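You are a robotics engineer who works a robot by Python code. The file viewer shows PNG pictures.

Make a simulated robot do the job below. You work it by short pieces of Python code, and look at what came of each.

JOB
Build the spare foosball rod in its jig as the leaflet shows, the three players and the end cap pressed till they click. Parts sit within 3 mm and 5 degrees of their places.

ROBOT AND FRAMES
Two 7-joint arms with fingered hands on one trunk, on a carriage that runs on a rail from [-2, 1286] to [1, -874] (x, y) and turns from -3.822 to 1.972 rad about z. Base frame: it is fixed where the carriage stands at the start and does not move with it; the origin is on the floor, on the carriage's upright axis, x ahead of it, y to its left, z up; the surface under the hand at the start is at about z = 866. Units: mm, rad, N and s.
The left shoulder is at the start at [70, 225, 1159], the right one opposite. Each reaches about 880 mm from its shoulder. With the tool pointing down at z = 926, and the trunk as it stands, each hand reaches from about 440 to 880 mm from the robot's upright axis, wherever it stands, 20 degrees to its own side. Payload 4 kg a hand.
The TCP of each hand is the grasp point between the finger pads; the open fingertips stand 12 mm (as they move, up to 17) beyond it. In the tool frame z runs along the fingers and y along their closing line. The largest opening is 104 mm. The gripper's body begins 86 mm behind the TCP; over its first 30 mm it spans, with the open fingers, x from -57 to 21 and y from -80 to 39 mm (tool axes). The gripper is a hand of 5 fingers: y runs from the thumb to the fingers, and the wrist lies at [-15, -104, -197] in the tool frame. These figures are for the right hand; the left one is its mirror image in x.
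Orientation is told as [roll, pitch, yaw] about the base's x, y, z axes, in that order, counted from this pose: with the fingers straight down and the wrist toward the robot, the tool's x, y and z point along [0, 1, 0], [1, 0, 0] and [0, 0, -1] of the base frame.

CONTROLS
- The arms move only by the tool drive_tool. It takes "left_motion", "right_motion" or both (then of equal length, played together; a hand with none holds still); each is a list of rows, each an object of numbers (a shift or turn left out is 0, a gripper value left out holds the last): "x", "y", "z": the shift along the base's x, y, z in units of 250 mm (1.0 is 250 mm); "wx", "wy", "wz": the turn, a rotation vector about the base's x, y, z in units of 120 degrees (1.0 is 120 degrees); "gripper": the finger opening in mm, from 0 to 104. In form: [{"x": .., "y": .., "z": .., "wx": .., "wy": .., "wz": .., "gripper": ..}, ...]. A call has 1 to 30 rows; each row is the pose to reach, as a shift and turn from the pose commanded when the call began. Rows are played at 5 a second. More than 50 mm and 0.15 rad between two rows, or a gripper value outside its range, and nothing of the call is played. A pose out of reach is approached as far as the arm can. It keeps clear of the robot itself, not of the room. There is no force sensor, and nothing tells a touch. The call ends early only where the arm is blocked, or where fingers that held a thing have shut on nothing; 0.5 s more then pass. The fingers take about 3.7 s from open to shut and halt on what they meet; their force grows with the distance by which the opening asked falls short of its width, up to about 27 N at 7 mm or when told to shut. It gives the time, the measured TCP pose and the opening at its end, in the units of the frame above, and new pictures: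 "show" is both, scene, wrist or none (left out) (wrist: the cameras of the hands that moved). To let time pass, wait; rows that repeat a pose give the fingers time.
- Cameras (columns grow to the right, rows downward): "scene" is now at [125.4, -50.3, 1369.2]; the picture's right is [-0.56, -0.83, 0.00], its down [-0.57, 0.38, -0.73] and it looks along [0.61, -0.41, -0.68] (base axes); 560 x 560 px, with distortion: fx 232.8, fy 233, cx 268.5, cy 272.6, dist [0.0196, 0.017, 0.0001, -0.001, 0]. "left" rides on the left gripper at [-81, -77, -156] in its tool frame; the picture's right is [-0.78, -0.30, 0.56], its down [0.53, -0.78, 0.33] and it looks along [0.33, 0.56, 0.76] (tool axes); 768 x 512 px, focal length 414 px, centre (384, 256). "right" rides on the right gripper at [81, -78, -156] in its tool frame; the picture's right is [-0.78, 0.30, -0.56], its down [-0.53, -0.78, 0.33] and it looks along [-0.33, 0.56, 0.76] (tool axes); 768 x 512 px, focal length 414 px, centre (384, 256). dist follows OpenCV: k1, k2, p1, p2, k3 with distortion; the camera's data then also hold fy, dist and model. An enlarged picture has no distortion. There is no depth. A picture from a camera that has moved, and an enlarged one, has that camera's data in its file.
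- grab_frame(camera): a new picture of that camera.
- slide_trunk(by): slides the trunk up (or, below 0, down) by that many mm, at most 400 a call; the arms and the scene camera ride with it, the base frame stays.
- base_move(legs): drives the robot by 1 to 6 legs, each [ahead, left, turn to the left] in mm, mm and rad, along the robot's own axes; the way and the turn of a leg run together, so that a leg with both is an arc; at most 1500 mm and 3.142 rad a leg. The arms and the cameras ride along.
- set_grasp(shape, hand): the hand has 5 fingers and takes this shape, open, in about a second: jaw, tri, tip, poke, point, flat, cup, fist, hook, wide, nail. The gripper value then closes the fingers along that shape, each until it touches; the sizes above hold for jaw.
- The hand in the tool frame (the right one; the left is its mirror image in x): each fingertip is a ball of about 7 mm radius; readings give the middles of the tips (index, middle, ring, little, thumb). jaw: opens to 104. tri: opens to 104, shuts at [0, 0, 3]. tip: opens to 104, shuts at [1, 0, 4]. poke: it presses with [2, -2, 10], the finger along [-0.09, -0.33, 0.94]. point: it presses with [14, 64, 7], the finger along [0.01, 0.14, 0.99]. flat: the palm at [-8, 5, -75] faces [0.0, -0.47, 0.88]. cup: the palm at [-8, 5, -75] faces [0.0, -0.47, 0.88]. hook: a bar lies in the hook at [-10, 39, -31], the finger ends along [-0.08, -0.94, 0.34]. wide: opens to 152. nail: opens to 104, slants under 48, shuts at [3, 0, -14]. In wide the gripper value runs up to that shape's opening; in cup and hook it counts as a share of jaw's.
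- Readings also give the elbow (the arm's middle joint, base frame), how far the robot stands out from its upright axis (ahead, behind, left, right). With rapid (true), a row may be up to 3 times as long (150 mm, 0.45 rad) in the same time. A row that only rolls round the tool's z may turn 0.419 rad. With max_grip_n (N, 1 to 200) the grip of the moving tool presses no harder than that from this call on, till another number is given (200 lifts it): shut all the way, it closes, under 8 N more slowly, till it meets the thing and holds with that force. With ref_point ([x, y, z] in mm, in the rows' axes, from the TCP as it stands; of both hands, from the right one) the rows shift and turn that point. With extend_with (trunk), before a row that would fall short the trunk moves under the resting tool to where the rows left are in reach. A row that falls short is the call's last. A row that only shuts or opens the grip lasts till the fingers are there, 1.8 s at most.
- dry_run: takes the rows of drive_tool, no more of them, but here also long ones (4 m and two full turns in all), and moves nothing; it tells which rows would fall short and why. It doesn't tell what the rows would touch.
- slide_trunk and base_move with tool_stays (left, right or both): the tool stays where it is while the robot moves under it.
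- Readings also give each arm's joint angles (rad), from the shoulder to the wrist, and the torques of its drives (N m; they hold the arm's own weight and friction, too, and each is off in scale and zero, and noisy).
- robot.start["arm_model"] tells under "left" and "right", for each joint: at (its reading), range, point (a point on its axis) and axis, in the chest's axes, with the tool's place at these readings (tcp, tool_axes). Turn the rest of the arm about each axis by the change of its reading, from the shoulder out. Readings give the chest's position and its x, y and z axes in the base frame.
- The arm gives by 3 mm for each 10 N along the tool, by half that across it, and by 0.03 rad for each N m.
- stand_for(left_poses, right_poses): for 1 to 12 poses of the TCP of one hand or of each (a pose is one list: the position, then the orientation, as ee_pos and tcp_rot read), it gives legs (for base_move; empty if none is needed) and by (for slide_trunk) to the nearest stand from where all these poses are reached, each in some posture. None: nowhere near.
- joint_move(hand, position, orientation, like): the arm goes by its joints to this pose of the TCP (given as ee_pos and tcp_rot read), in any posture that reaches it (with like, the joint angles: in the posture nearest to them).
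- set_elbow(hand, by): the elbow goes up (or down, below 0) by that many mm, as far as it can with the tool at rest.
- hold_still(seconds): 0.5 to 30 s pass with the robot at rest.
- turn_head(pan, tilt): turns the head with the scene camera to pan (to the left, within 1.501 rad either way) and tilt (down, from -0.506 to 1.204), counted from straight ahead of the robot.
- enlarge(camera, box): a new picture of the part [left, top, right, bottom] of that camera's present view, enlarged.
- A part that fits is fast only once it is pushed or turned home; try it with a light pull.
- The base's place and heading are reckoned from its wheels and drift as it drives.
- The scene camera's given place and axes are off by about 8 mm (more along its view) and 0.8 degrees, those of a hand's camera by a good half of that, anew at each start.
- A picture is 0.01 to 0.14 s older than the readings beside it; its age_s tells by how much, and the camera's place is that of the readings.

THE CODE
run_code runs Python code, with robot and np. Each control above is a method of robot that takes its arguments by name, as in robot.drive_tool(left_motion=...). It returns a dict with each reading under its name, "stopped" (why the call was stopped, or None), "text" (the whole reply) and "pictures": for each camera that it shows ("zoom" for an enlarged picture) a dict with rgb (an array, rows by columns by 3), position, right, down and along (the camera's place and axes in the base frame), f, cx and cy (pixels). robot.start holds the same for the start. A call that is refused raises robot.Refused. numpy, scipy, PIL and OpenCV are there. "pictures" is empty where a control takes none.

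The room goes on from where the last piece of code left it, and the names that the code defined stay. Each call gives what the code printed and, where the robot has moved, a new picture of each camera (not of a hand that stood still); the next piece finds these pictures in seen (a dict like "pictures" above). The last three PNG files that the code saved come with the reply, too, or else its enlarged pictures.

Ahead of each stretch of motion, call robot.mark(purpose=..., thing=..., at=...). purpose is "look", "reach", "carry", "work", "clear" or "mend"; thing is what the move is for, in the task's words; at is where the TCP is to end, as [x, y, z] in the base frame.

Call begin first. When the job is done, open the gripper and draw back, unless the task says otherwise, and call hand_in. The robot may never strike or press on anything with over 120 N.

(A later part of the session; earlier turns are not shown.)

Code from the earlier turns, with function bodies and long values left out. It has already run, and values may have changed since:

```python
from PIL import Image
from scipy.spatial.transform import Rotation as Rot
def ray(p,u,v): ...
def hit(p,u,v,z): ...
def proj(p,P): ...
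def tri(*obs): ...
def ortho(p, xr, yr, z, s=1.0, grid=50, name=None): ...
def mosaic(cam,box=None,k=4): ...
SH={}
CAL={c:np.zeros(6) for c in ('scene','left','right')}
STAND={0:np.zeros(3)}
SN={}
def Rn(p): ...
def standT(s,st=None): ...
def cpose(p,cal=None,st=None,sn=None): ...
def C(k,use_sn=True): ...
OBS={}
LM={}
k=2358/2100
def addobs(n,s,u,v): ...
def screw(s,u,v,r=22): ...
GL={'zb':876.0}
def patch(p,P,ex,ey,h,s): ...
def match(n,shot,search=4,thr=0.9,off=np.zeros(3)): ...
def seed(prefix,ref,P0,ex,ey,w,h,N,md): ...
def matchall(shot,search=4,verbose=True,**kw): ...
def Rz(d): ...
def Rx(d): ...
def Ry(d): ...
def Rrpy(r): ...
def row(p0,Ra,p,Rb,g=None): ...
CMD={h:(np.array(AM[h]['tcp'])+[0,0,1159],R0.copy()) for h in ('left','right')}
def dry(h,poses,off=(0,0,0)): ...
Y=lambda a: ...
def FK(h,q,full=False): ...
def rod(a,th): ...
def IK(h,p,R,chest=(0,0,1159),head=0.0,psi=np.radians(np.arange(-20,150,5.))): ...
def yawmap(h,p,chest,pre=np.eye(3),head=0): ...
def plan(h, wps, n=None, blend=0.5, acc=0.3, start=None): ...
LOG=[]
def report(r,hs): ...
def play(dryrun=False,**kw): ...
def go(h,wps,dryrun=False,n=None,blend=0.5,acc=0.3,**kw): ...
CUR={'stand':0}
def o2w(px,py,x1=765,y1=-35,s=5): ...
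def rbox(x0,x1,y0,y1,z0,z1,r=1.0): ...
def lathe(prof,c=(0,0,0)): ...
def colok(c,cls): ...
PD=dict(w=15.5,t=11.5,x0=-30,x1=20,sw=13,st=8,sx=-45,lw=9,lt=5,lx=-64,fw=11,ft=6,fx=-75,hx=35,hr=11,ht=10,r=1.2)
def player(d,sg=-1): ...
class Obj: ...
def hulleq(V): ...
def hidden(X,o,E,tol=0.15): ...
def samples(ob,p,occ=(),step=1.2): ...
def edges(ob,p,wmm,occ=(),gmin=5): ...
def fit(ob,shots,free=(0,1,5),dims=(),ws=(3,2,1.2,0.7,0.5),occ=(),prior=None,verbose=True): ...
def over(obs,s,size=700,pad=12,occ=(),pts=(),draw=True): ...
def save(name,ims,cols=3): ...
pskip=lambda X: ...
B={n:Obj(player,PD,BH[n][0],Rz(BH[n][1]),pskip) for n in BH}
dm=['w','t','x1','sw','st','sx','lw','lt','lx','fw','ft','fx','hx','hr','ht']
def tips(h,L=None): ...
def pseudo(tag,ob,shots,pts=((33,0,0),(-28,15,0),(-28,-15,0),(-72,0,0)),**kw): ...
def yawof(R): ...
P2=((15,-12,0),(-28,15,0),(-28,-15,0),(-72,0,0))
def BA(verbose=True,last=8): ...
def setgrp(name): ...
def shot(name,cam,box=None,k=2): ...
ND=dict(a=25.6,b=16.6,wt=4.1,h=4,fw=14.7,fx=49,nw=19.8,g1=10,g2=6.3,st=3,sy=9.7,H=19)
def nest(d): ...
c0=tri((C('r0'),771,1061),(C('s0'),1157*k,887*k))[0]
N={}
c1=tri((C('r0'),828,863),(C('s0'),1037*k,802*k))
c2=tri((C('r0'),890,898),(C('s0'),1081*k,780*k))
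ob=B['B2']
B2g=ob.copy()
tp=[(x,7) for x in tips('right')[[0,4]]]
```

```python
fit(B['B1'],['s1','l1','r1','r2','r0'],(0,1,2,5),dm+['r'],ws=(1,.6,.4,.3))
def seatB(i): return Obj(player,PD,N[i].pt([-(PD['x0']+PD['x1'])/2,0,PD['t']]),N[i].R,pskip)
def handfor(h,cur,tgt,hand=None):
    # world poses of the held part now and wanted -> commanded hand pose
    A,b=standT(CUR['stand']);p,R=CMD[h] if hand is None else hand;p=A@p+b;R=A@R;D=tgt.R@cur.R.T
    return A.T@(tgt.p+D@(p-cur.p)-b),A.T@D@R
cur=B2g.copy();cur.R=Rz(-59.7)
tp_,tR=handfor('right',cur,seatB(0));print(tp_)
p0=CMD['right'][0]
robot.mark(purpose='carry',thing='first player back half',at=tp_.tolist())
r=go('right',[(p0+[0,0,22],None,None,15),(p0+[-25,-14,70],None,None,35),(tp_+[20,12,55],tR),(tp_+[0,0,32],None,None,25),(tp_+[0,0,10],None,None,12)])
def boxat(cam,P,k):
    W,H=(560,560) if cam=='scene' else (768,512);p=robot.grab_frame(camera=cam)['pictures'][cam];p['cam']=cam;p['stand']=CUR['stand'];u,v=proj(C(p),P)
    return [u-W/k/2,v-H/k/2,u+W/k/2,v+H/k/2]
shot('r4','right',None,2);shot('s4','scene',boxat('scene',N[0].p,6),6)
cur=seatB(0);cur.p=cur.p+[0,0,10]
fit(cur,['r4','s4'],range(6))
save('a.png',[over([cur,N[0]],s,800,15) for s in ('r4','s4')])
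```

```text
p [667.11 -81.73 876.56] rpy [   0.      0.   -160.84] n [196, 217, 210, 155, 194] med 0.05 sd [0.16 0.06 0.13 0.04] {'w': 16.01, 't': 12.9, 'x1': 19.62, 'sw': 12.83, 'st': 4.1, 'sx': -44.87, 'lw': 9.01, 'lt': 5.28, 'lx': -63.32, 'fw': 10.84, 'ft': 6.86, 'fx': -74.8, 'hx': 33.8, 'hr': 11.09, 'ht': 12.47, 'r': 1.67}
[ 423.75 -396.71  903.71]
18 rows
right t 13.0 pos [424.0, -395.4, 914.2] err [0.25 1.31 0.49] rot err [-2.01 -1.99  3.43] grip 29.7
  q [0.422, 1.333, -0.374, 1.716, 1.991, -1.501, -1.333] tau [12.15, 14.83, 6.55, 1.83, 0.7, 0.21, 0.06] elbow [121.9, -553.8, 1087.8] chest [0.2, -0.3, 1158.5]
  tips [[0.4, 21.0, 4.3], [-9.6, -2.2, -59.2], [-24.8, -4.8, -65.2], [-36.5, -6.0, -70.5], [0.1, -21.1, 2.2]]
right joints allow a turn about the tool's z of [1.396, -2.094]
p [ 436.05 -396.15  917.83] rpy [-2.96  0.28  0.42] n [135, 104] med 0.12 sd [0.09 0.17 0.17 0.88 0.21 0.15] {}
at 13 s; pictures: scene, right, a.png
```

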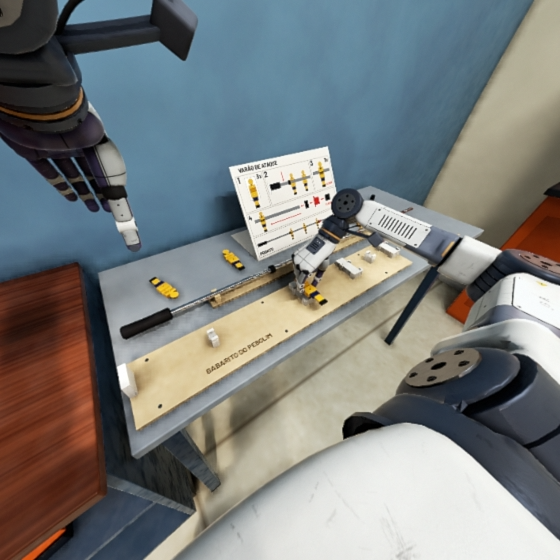

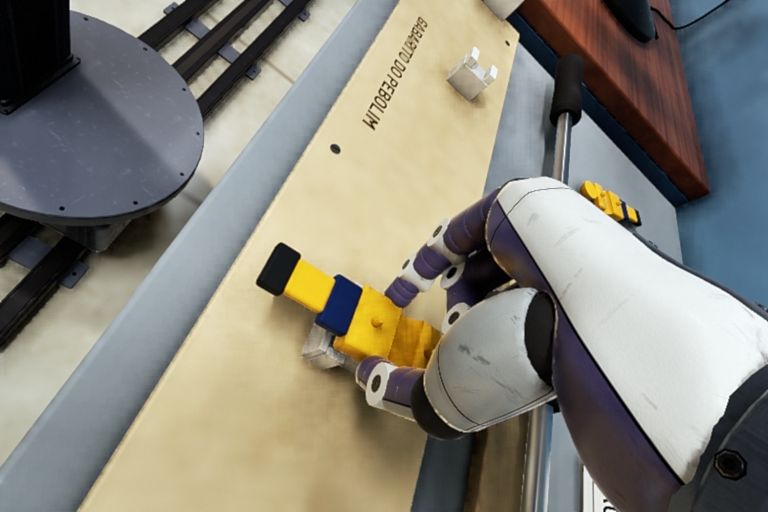

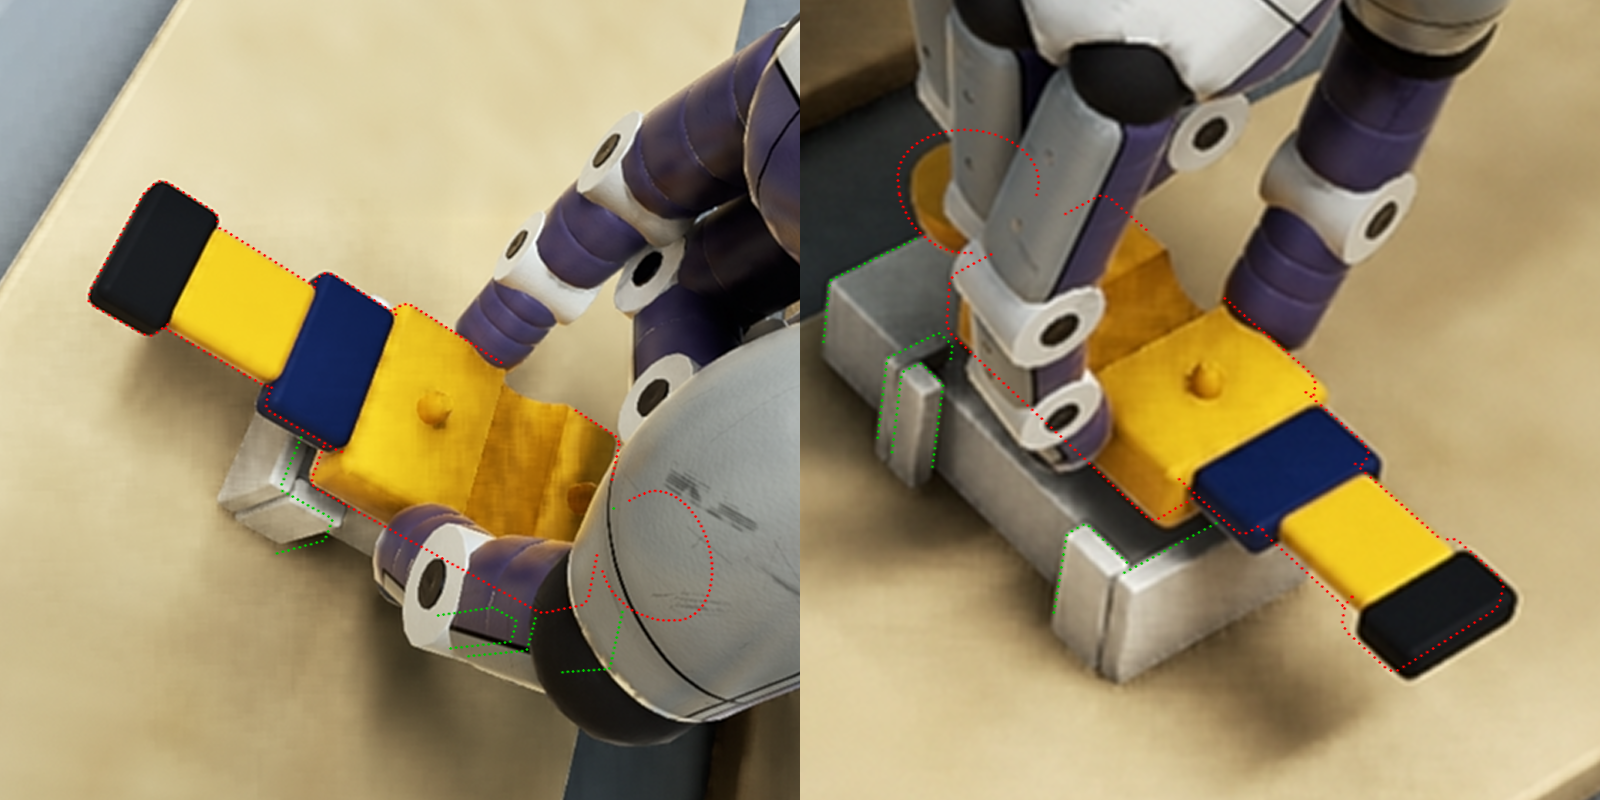

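```python
PD['st']=7.5
m=matchall('r4',6,thr=0.85);print(m)
for i in N: N[i].skip=None
fit(N[0],['r0','s0'],(0,1,2,5),list(ND),ws=(1.2,0.8,0.6,0.5))
q=cur.copy();fit(q,['r4'],range(6),['st'],prior=[5,5,5,.02,.02,.03])
cur.R=Rz(0.3)
pseudo('h4',cur,['r4','s4'],pts=P2)
pseudo('N0',N[0],['r0','s0','r4'],pts=((-27,-19,4),(-27,-19,-15)))
BA()
for i in N: fit(N[i],['r0','s0'],(0,1,2,5))
fit(cur,['r4','s4'],range(6));print('seat',seatB(0))
save('a.png',[over([cur,N[0]],s,800,15) for s in ('r4','s4')])
```

```text
r4 txt 8 [-1.78 -1.75  0.98] [0.36 0.02 0.01]
r4 scr 2 [-0.54 -1.61  0.97] [1.44 0.3  0.01]
{'txt0': (np.float32(-1.4152098), np.float32(-1.7705879), 0.9756337404251099), 'txt1': (np.float32(-1.5953989), np.float32(-1.753859), 0.9766192436218262), 'txt2': (np.float32(-2.0730786), np.float32(-1.7321634), 0.9926941990852356), 'txt3': (np.float32(-1.8655648), np.float32(-1.7530737), 0.9893457293510437), 'txt4': (np.float32(-1.2808676), np.float32(-1.794517), 0.978118360042572), 'txt5': (np.float32(-2.2541022), np.float32(-1.7298703), 0.994474470615387), 'txt6': (np.float32(-1.698194), np.float32(-1.7343736), 0.9724252820014954), 'txt7': (np.float32(-2.3459334), np.float32(-1.7372594), 0.9954577684402466), 'scrA1': (np.float32(0.89483404), np.float32(-1.3190823), 0.9639040231704712), 'scrB2': (np.float32(-1.976973), np.float32(-1.9104891), 0.9819286465644836)}
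p [ 431.33 -395.14  892.87] rpy [0.   0.   0.03] n [253, 228] med 0.04 sd [0.19 0.09 0.19 0.1 ] {'a': 25.51, 'b': 16.67, 'wt': 4.28, 'h': 4.36, 'fw': 14.91, 'fx': 51.46, 'nw': 19.37, 'g1': 10.77, 'g2': 5.78, 'st': 3.78, 'sy': 10.19, 'H': 16.64}
p [ 436.24 -395.29  916.37] rpy [-2.86  0.16  0.5 ] n [142] med 0.06 sd [0.16 0.29 0.56 0.92 0.48 0.28] {'st': 4.04}
p [ 436.38 -395.21  915.63] rpy [-0.76  0.05  0.31] n [142] med 0.07 sd [0.16 0.29 0.53 0.82 0.52 0.3 ] {}
p [ 434.29 -397.61  916.47] rpy [0.27 0.06 0.65] n [151] med 0.07 sd [1.04 1.14 1.57 0.69 0.4  0.32] {}
p [ 431.24 -395.1   893.14] rpy [0.3  0.07 0.02] n [252] med 0.04 sd [0.24 0.17 0.72 0.43 0.27 0.12] {}
p [ 431.59 -395.43  892.45] rpy [-0.15 -0.06  0.06] n [228] med 0.04 sd [0.62 0.7  0.97 0.32 0.21 0.18] {}
p [ 432.62 -396.15  894.66] rpy [-0.38  0.08 -1.36] n [27] med 0.12 sd [1.17 1.21 3.3  1.05 0.76 0.77] {}
scene [15.95  9.13 -9.59  8.85  2.2   2.05] sd [2.3  2.08 2.1  1.28 2.04 1.85]
left [-3.71  1.73  0.04 -2.27  1.51  5.4 ] sd [2.32 2.25 2.29 1.61 1.43 1.92]
right [ 6.24  1.35 -2.26 -1.46 -1.01 -7.  ] sd [1.61 1.54 1.86 1.33 0.98 1.78]
l0 27 rms 0.30 [-0.01  0.17  0.06  0.02  0.09 -0.03]
r1 10 rms 0.32 [-0.49 -0.61  0.61  0.12  0.25  0.47]
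l1 14 rms 0.39 [-0.01  0.17  0.06  0.02  0.09 -0.03]
s1 14 rms 0.13 [-0.31 -0.09 -0.   -0.06 -0.07 -0.02]
r2 8 rms 0.19 [ 0.46  0.48 -0.84 -0.09 -0.38 -0.06]
s2 4 rms 0.14 [-0.31 -0.09 -0.   -0.06 -0.07 -0.02]
r4 16 rms 0.20 [ 0.96 -1.34  0.86 -0.05 -0.07 -0.4 ]
s4 4 rms 0.22 [-0.31 -0.09 -0.   -0.06 -0.07 -0.02]
zb 876.62 +- 2.23
p [ 431.25 -393.27  893.5 ] rpy [0.   0.   0.02] n [253, 227] med 0.05 sd [0.08 0.07 0.14 0.09] {}
p [ 431.55 -583.7   893.19] rpy [0.   0.   0.05] n [118, 248] med 0.07 sd [0.17 0.27 0.27 0.13] {}
p [ 431.49 -773.57  893.58] rpy [0.   0.   0.09] n [243, 253] med 0.10 sd [0.1  0.25 0.2  0.12] {}
p [ 434.17 -395.49  917.27] rpy [-0.7   0.17  0.42] n [139, 150] med 0.11 sd [0.09 0.11 0.13 0.68 0.16 0.1 ] {}
seat p [ 436.43 -393.27  906.4 ] rpy [0.   0.   0.02]
at 13 s; pictures: a.png
```

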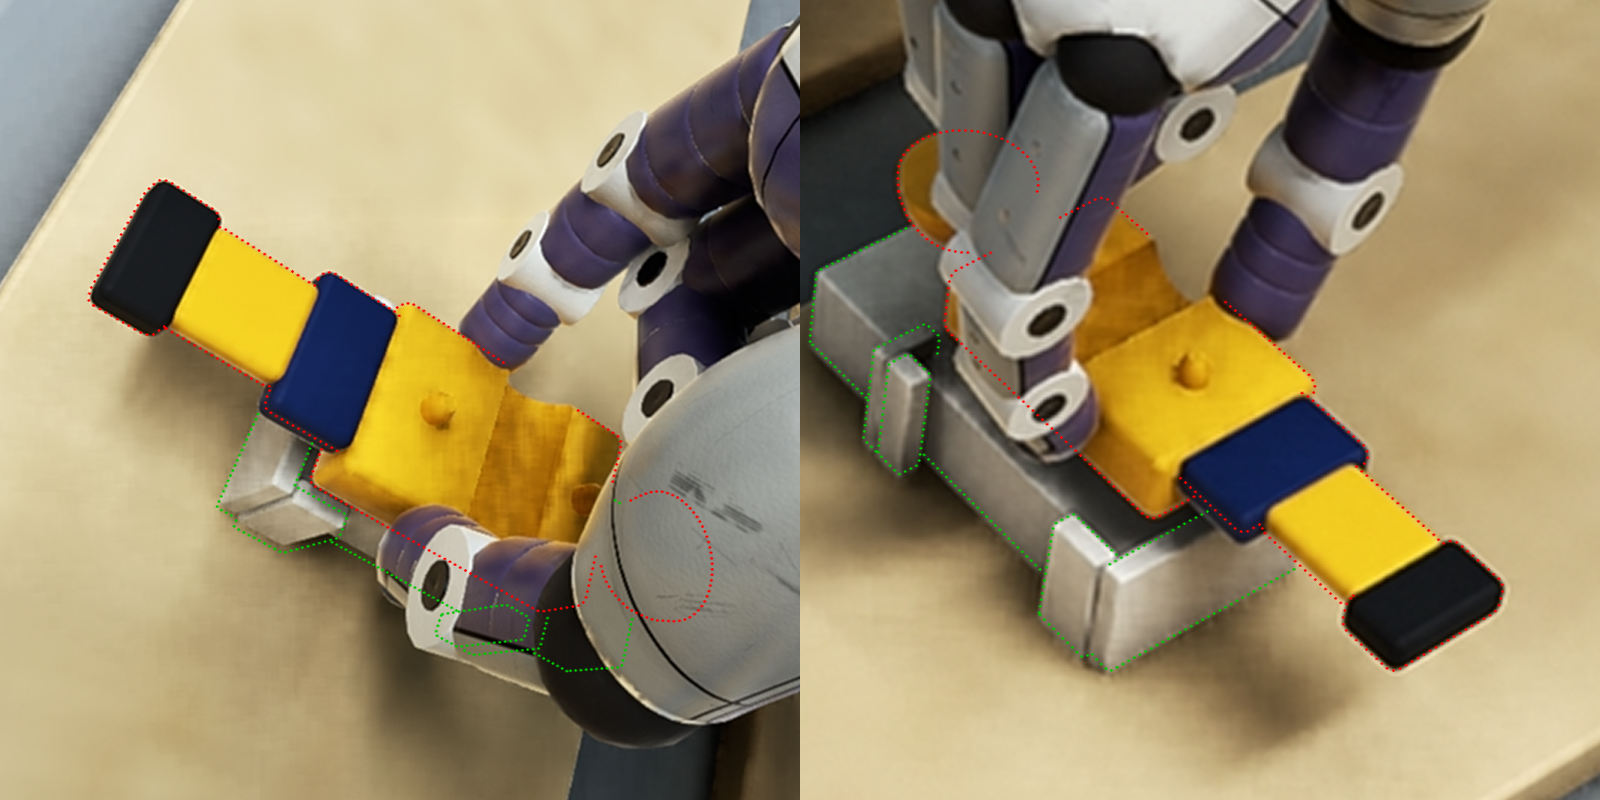

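```python
_colok=colok
def colok(c,cls):
    if cls=='b': return ((c[:,2]>1.3*c[:,0]+3)&(c.max(1)<150))|(c.max(1)<28)
    if cls=='w': m=c.max(1);return (c.min(1)>70)&(m-c.min(1)<0.22*m)
    return _colok(c,cls)
PD['st']=8
fit(cur,['r4','s4'],range(6),['st','lt','ft'],ws=(1,.7,.5))
def diff(cur,tgt): print('part - target',cur.p-tgt.p,'rot',np.degrees(Rot.from_matrix(cur.R@tgt.R.T).as_rotvec()))
diff(cur,seatB(0))
c2=cur.copy();c2.R=Rz(yawof(cur.R));tp_,tR=handfor('right',c2,seatB(0))
r=go('right',[(tp_+[0,0,5.5],tR,None,4)])
def lookheld(h,tag,cur,tgt,occ=[]):
    shot(h[0]+tag,h,[192,170,576,426],2);shot('s'+tag,'scene',boxat('scene',tgt.pt([-15,0,0]),6),6)
    fit(cur,[h[0]+tag,'s'+tag],range(6),prior=[9,9,9,.01,.03,.05],occ=occ);diff(cur,tgt)
cur=seatB(0);cur.p+=[0,0,5.5];lookheld('right','5',cur,seatB(0),[N[0]])
save('a.png',[over([cur,N[0]],s,800,15) for s in ('r5','s5')])
```

```text
p [ 434.2  -395.57  917.22] rpy [-0.13  0.16  0.44] n [131, 159] med 0.06 sd [0.09 0.1  0.13 0.58 0.17 0.1 ] {'st': 6.35, 'lt': 4.53, 'ft': 6.67}
part - target [-2.24 -2.3  10.82] rot [-0.13  0.16  0.42]
5 rows
right t 14.1 pos [426.2, -394.5, 909.7] err [ 0.23 -0.16  1.31] rot err [-3.01 -0.96  2.67] grip 28.0
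  q [0.422, 1.323, -0.379, 1.712, 1.977, -1.492, -1.326] tau [13.3, 14.78, 6.36, 1.76, 0.65, 0.08, 0.12] elbow [122.3, -551.0, 1083.9] chest [0.2, -0.3, 1158.5]
  tips [[0.4, 21.0, 4.3], [-9.6, -2.2, -59.2], [-27.1, -2.7, -64.2], [-36.5, -6.0, -70.5], [0.6, -21.5, 3.5]]
right joints allow a turn about the tool's z of [1.396, -2.094]
p [ 436.21 -394.59  911.4 ] rpy [ 0.33 -0.44 -1.46] n [105, 150] med 0.07 sd [0.1  0.09 0.14 0.41 0.16 0.1 ] {}
part - target [-0.23 -1.32  5.01] rot [ 0.32 -0.44 -1.48]
at 14 s; pictures: scene, right, a.png
```

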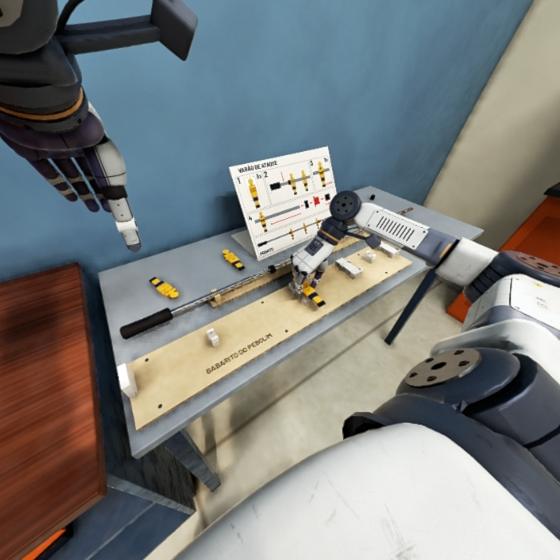

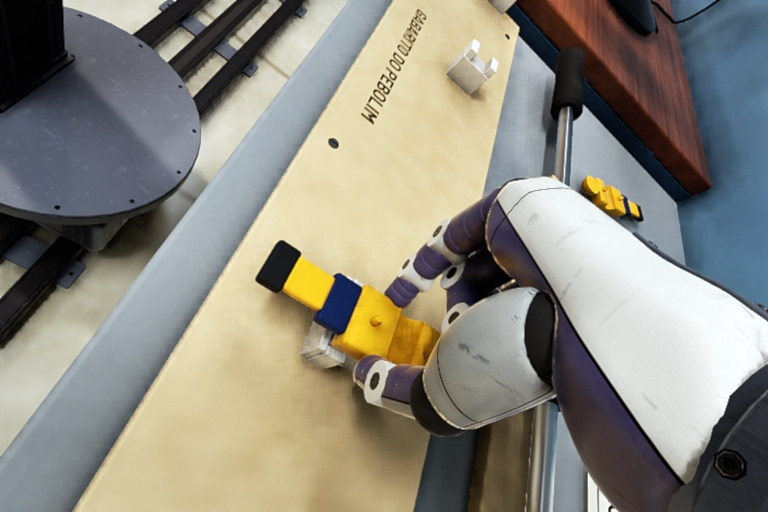

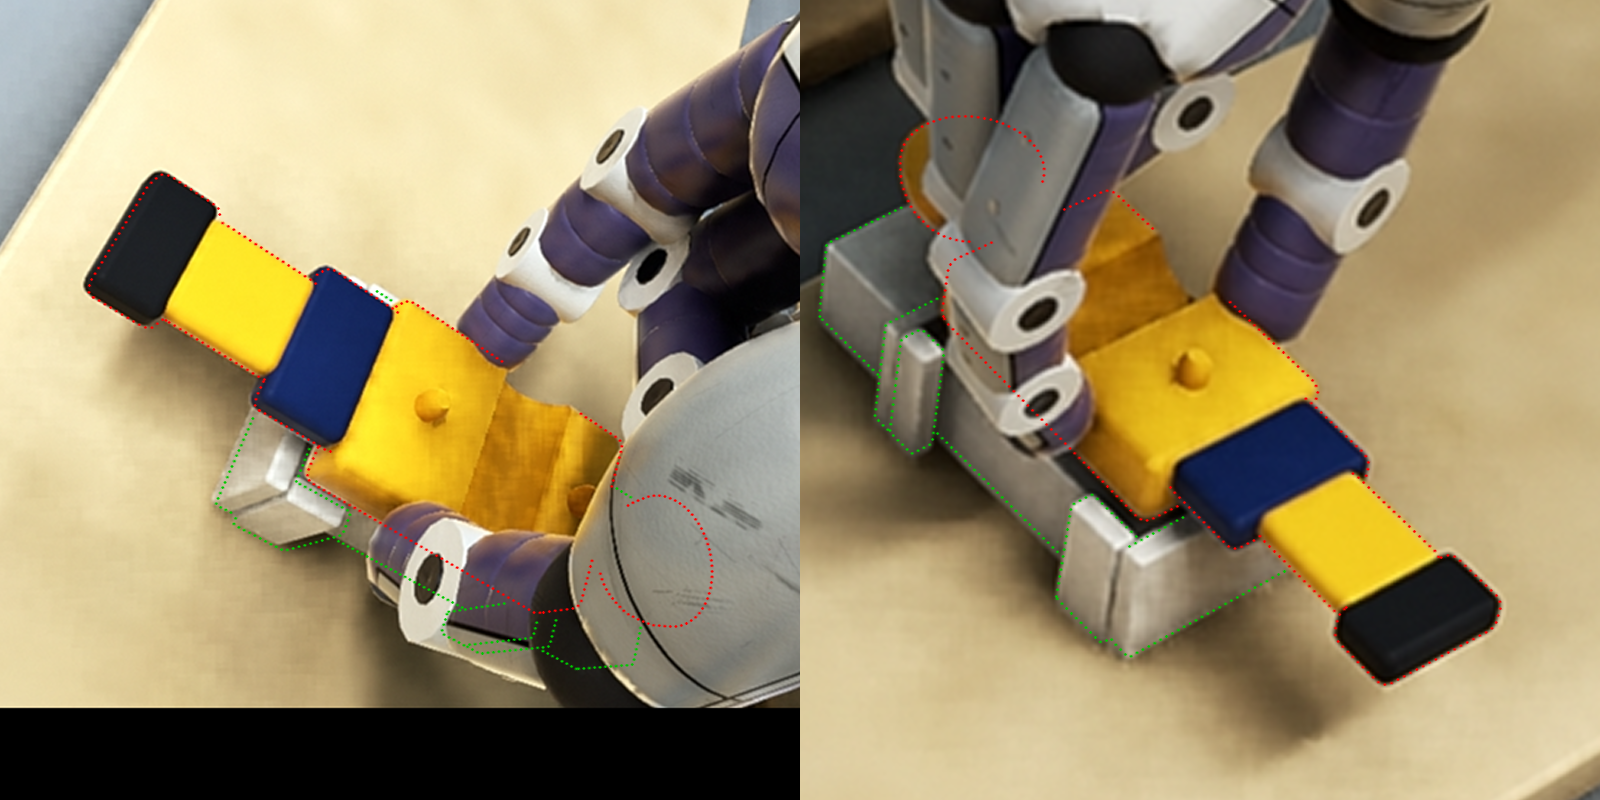

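```python
shot('r5','right',None,2);matchall('r5',4,thr=0.85)
pseudo('h5',cur,['r5','s5'],pts=P2,occ=[N[0]])
pseudo('N0',N[0],['r5'],pts=((-27,-19,4),(-27,-19,-15)),occ=[cur])
BA(last=4)
for i in N: fit(N[i],['r0','s0'],(0,1,2,5))
fit(cur,['r5','s5'],range(6),occ=[N[0]]);diff(cur,seatB(0))
for s in ('r4','r5'):
    p=SH[s];print(p['position'],C(s)['position'],Rot.from_matrix(Rn(p)).as_rotvec()*1000)
Image.fromarray(np.hstack([SH['r4']['rgb'][440:900,480:960],SH['r5']['rgb'][440:900,480:960]])).resize((1920,920)).save('a.png')
```

```text
r5 txt 7 [0.24 0.96 0.99] [0.15 0.02 0.01]
r5 scr 2 [1.08 0.83 0.97] [0.56 0.05 0.01]
p [ 435.31 -394.67  911.56] rpy [ 0.46 -0.1  -1.3 ] n [131] med 0.06 sd [0.16 0.34 0.61 0.92 0.55 0.32] {}
p [ 436.4  -394.76  911.27] rpy [ 0.58 -0.64 -1.38] n [151] med 0.05 sd [1.1  1.19 1.67 0.66 0.42 0.3 ] {}
p [ 430.09 -392.64  893.98] rpy [ 0.07  0.15 -0.14] n [35] med 0.08 sd [0.56 0.53 1.29 0.87 0.68 0.51] {}
scene [15.74  9.3  -9.47  9.18  2.04  1.78] sd [2.21 2.04 2.07 1.25 1.99 1.83]
left [-3.62  1.66  0.32 -2.02  1.51  5.  ] sd [2.26 2.22 2.24 1.58 1.39 1.89]
right [ 6.66  1.79 -1.93 -1.52 -0.52 -7.26] sd [1.46 1.38 1.8  1.3  0.93 1.75]
r4 16 rms 0.44 [ 0.73 -1.47  1.19 -0.32  1.12 -1.06]
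s4 4 rms 0.46 [-0.31 -0.09 -0.01 -0.06 -0.07 -0.02]
s5 4 rms 0.20 [-0.31 -0.09 -0.01 -0.06 -0.07 -0.02]
r5 15 rms 0.37 [ 0.38  0.28 -0.02  0.26 -1.23  0.77]
zb 876.72 +- 2.20
p [ 430.76 -393.43  893.82] rpy [0.   0.   0.02] n [289, 245] med 0.06 sd [0.07 0.07 0.14 0.09] {}
p [ 430.85 -583.54  893.71] rpy [0.   0.   0.01] n [161, 279] med 0.10 sd [0.15 0.24 0.24 0.13] {}
p [ 430.88 -773.49  893.93] rpy [0.   0.   0.07] n [254, 254] med 0.09 sd [0.1  0.24 0.19 0.12] {}
p [ 436.22 -395.4   910.92] rpy [ 0.93 -0.56 -1.37] n [126, 150] med 0.09 sd [0.09 0.1  0.14 0.58 0.16 0.1 ] {}
part - target [ 0.27 -1.97  4.21] rot [ 0.93 -0.57 -1.39]
[ 341.8 -473.4 1069.6] [ 337.57 -476.33 1073.39] [-2489.38  -618.36  -672.52]
[ 342.5 -471.8 1065. ] [ 338.81 -477.05 1070.62] [-2494.32  -607.88  -675.58]
at 14 s; pictures: a.png
```

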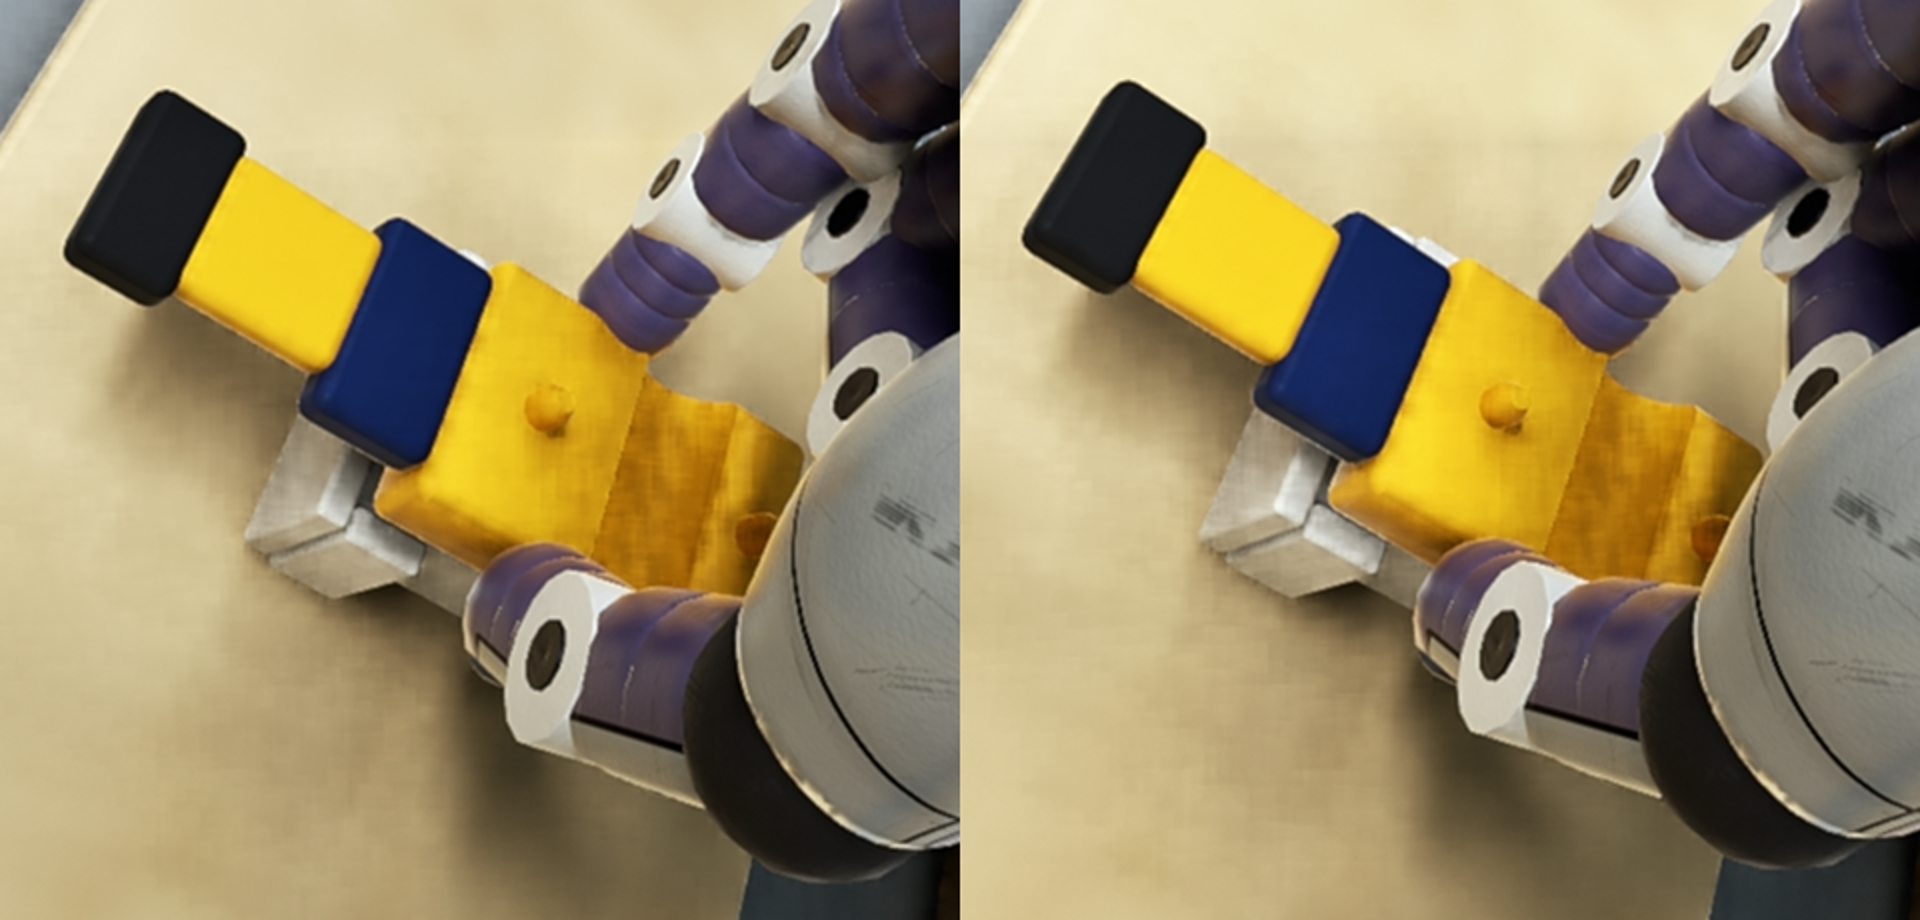

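```python
def local(s,ref,occ=(),skip=None,ws=(2,1.2,.8,.5,.4)):
    # shift the camera so that the fixed reference lies right in this picture
    p=C(s) if isinstance(s,str) else s;q=ref.copy()
    if skip: q.skip=skip
    fit(q,[p],(0,1,2),occ=occ,prior=[1.5,1.5,1.5,1,1,1],ws=ws,verbose=False);d=q.p-ref.p
    print('local',s if isinstance(s,str) else '',d,len(edges(q,p,0.4,occ)));p=dict(p);p['position']=p['position']-d;return p
nsk=lambda X:X[:,0]>-8
for n in ('N0_0','N0_1'): OBS[n].pop('r4');OBS[n].pop('r5')
BA(last=4)
fit(N[0],['r0','s0'],(0,1,2,5))
ims=[]
for t,dz in (('4',11),('5',5)):
    cur=seatB(0);cur.p+=[-1,-1.5,dz];fit(cur,['r'+t,'s'+t],range(6),occ=[N[0]],verbose=False)
    ps=[local('r'+t,N[0],[cur],nsk),local('s'+t,N[0],[cur])]
    fit(cur,ps,range(6),occ=[N[0]]);diff(cur,seatB(0))
    ims.append(over([Obj(lambda d:[(rbox(-40,-10,-22,22,-16,12),'-')],{},N[0].p,N[0].R)],ps[0],10,0,draw=False))
    ims[-1]=over([cur,N[0]],ps[0],1600,15)[400:1200,300:1100]
save('a.png',ims)
```

```text
scene [15.57  9.23 -9.53  9.23  2.04  1.55] sd [2.22 2.04 2.07 1.25 1.99 1.83]
left [-3.8   1.57  0.43 -2.05  1.6   4.87] sd [2.26 2.22 2.24 1.58 1.39 1.89]
right [ 6.8   1.75 -1.72 -1.7  -0.5  -7.52] sd [1.47 1.37 1.81 1.3  0.93 1.75]
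r4 14 rms 0.08 [ 0.57 -0.06  0.61 -0.43 -0.33  0.07]
s4 4 rms 0.09 [-0.31 -0.09 -0.   -0.06 -0.07 -0.02]
s5 4 rms 0.05 [-0.31 -0.09 -0.   -0.06 -0.07 -0.02]
r5 13 rms 0.12 [ 0.34 -0.73  0.31  0.35  0.17 -0.03]
zb 876.77 +- 2.20
p [ 430.5  -393.2   894.02] rpy [0.   0.   0.02] n [290, 243] med 0.06 sd [0.08 0.07 0.14 0.09] {}
local r4 [-0.06  0.46  0.11] 20
local s4 [ 0.06 -0.14 -0.15] 97
p [ 433.99 -396.3   916.59] rpy [-0.19  0.12  0.55] n [131, 158] med 0.07 sd [0.08 0.1  0.13 0.55 0.16 0.1 ] {}
part - target [-1.7  -3.1   9.68] rot [-0.19  0.12  0.53]
local r5 [-0.1   0.35  0.08] 25
local s5 [-0.01 -0.1  -0.06] 84
p [ 435.95 -395.08  911.17] rpy [ 0.8  -0.51 -1.4 ] n [126, 150] med 0.08 sd [0.08 0.1  0.14 0.57 0.16 0.1 ] {}
part - target [ 0.26 -1.88  4.26] rot [ 0.79 -0.52 -1.41]
at 14 s; pictures: a.png
```

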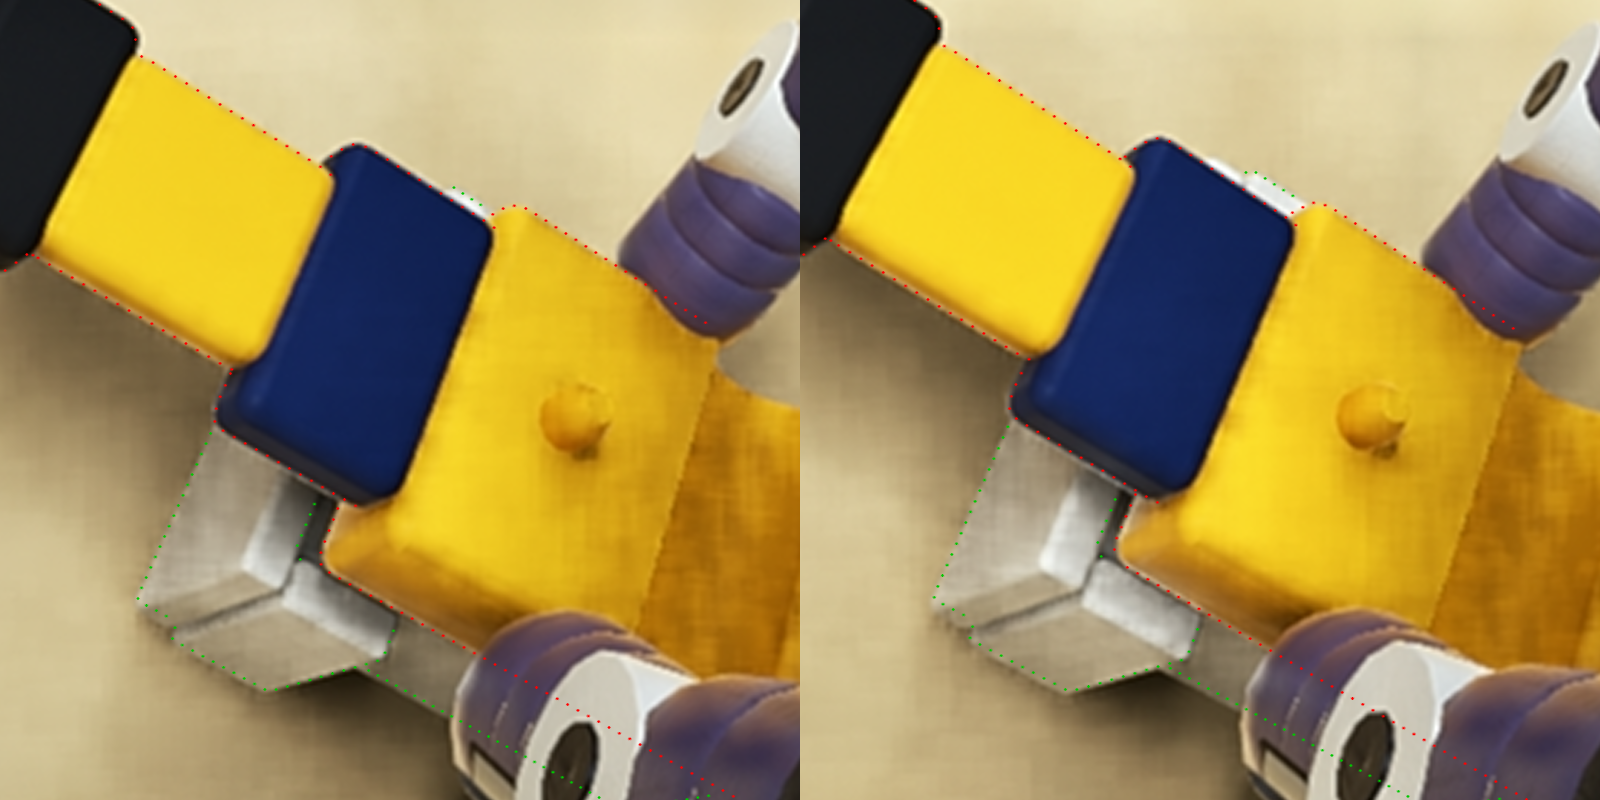

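```python
def level(cur): c=cur.copy();c.R=Rz(yawof(cur.R));return c
tp_,tR=handfor('right',level(cur),seatB(0))
r=go('right',[(tp_+[0,0,4.6],tR,None,2),(tp_+[0,0,2.8],tR,None,2)],blend=0.2,acc=0.6)
def lookheld(h,tag,cur,tgt,ref,skip=nsk,occ=(),ba=True):
    shot(h[0]+tag,h,None,2);shot('s'+tag,'scene',boxat('scene',tgt.pt([-15,0,0]),6),6)
    if ba and matchall(h[0]+tag,4,thr=0.88): BA(False)
    occ=[ref]+list(occ)
    fit(cur,[h[0]+tag,'s'+tag],range(6),occ=occ,verbose=False);diff(cur,tgt)
    ps=[local(h[0]+tag,ref,[cur]+occ[1:],skip),local('s'+tag,ref,[cur]+occ[1:])]
    fit(cur,ps,range(6),occ=occ);diff(cur,tgt)
    save('a.png',[over([cur]+occ,p,900,10) for p in ps]);return ps
cur=seatB(0);cur.p+=[0,0,2.8];ps=lookheld('right','6',cur,seatB(0),N[0])
```

```text
5 rows
right t 15.2 pos [426.5, -392.4, 908.0] err [0.8  0.3  1.07] rot err [-1.98 -2.02 -0.08] grip 28.0
  q [0.431, 1.311, -0.384, 1.712, 1.972, -1.51, -1.339] tau [13.35, 14.6, 6.26, 1.74, 0.71, 0.07, 0.03] elbow [127.9, -551.1, 1080.4] chest [0.2, -0.3, 1158.5]
  tips [[0.4, 21.0, 4.3], [-9.6, -2.2, -59.2], [-27.1, -2.7, -64.2], [-36.5, -6.0, -70.5], [0.6, -21.5, 3.5]]
right joints allow a turn about the tool's z of [1.396, -2.094]
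r6 txt 8 [-0.98  0.69  0.98] [0.03 0.08 0.01]
r6 scr 2 [-0.45  0.52  0.97] [0.05 0.18 0.01]
part - target [-0.65  0.76  3.22] rot [ 0.91  1.73 -0.27]
local r6 [-0.07  0.29  0.15] 26
local s6 [-0.12 -0.18 -0.05] 64
p [ 435.3  -392.57  909.72] rpy [ 0.82  1.75 -0.22] n [129, 134] med 0.09 sd [0.09 0.11 0.13 0.58 0.15 0.11] {}
part - target [-0.39  0.63  2.8 ] rot [ 0.82  1.75 -0.25]
at 15 s; pictures: scene, a.png
```

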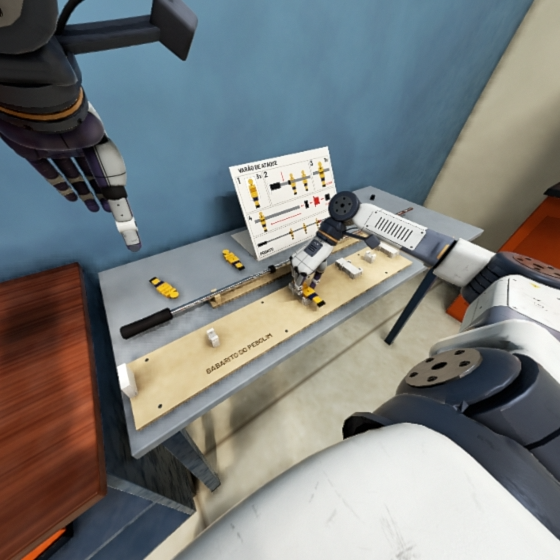

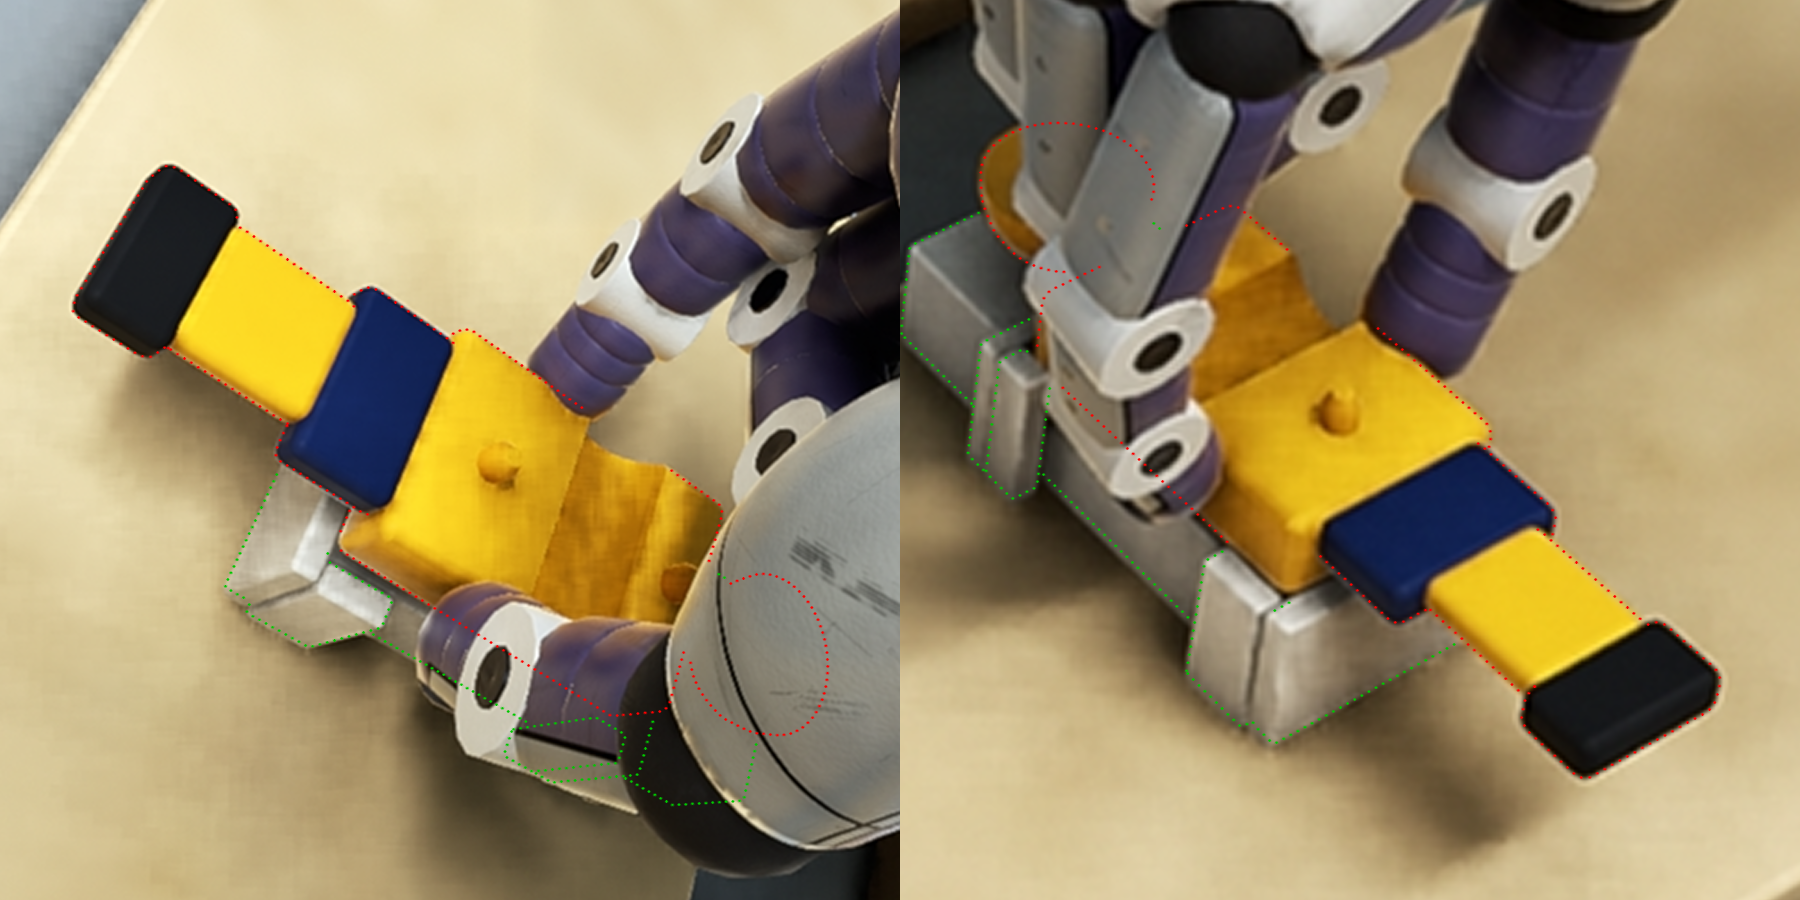

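```python
p0=CMD['right'][0]
r=go('right',[(p0+[0.45,-0.75,0],None,None,1),(p0+[0.45,-0.75,-3.2],None,None,2)],blend=0.2,acc=0.6)
cur=seatB(0);ps=lookheld('right','7',cur,seatB(0),N[0])
```

```text
5 rows
right t 16.3 pos [425.4, -392.6, 904.2] err [-0.75  0.85  0.47] rot err [-1.98 -2.02 -0.08] grip 28.0
  q [0.429, 1.306, -0.387, 1.705, 1.967, -1.506, -1.344] tau [12.57, 14.9, 6.15, 1.76, 0.62, 0.09, 0.07] elbow [125.8, -550.6, 1076.7] chest [0.1, -0.3, 1158.5]
  tips [[0.4, 21.0, 4.3], [-9.6, -2.2, -59.2], [-27.1, -2.7, -64.2], [-36.5, -6.0, -70.5], [0.6, -21.5, 3.5]]
right joints allow a turn about the tool's z of [1.396, -2.094]
r7 txt 8 [0.12 1.33 0.98] [0.34 0.01 0.01]
r7 scr 2 [0.75 1.36 0.97] [1.1  0.21 0.01]
part - target [-0.1   0.31  0.73] rot [ 0.87 -0.03 -0.19]
local r7 [-0.46  0.68  0.14] 26
local s7 [-0.3  -0.45 -0.02] 61
p [ 436.32 -393.02  906.8 ] rpy [ 0.7  -0.12 -0.07] n [116, 135] med 0.09 sd [0.09 0.12 0.15 0.6  0.17 0.11] {}
part - target [ 0.63  0.18 -0.11] rot [ 0.7  -0.12 -0.08]
at 16 s; pictures: scene, right, a.png
```

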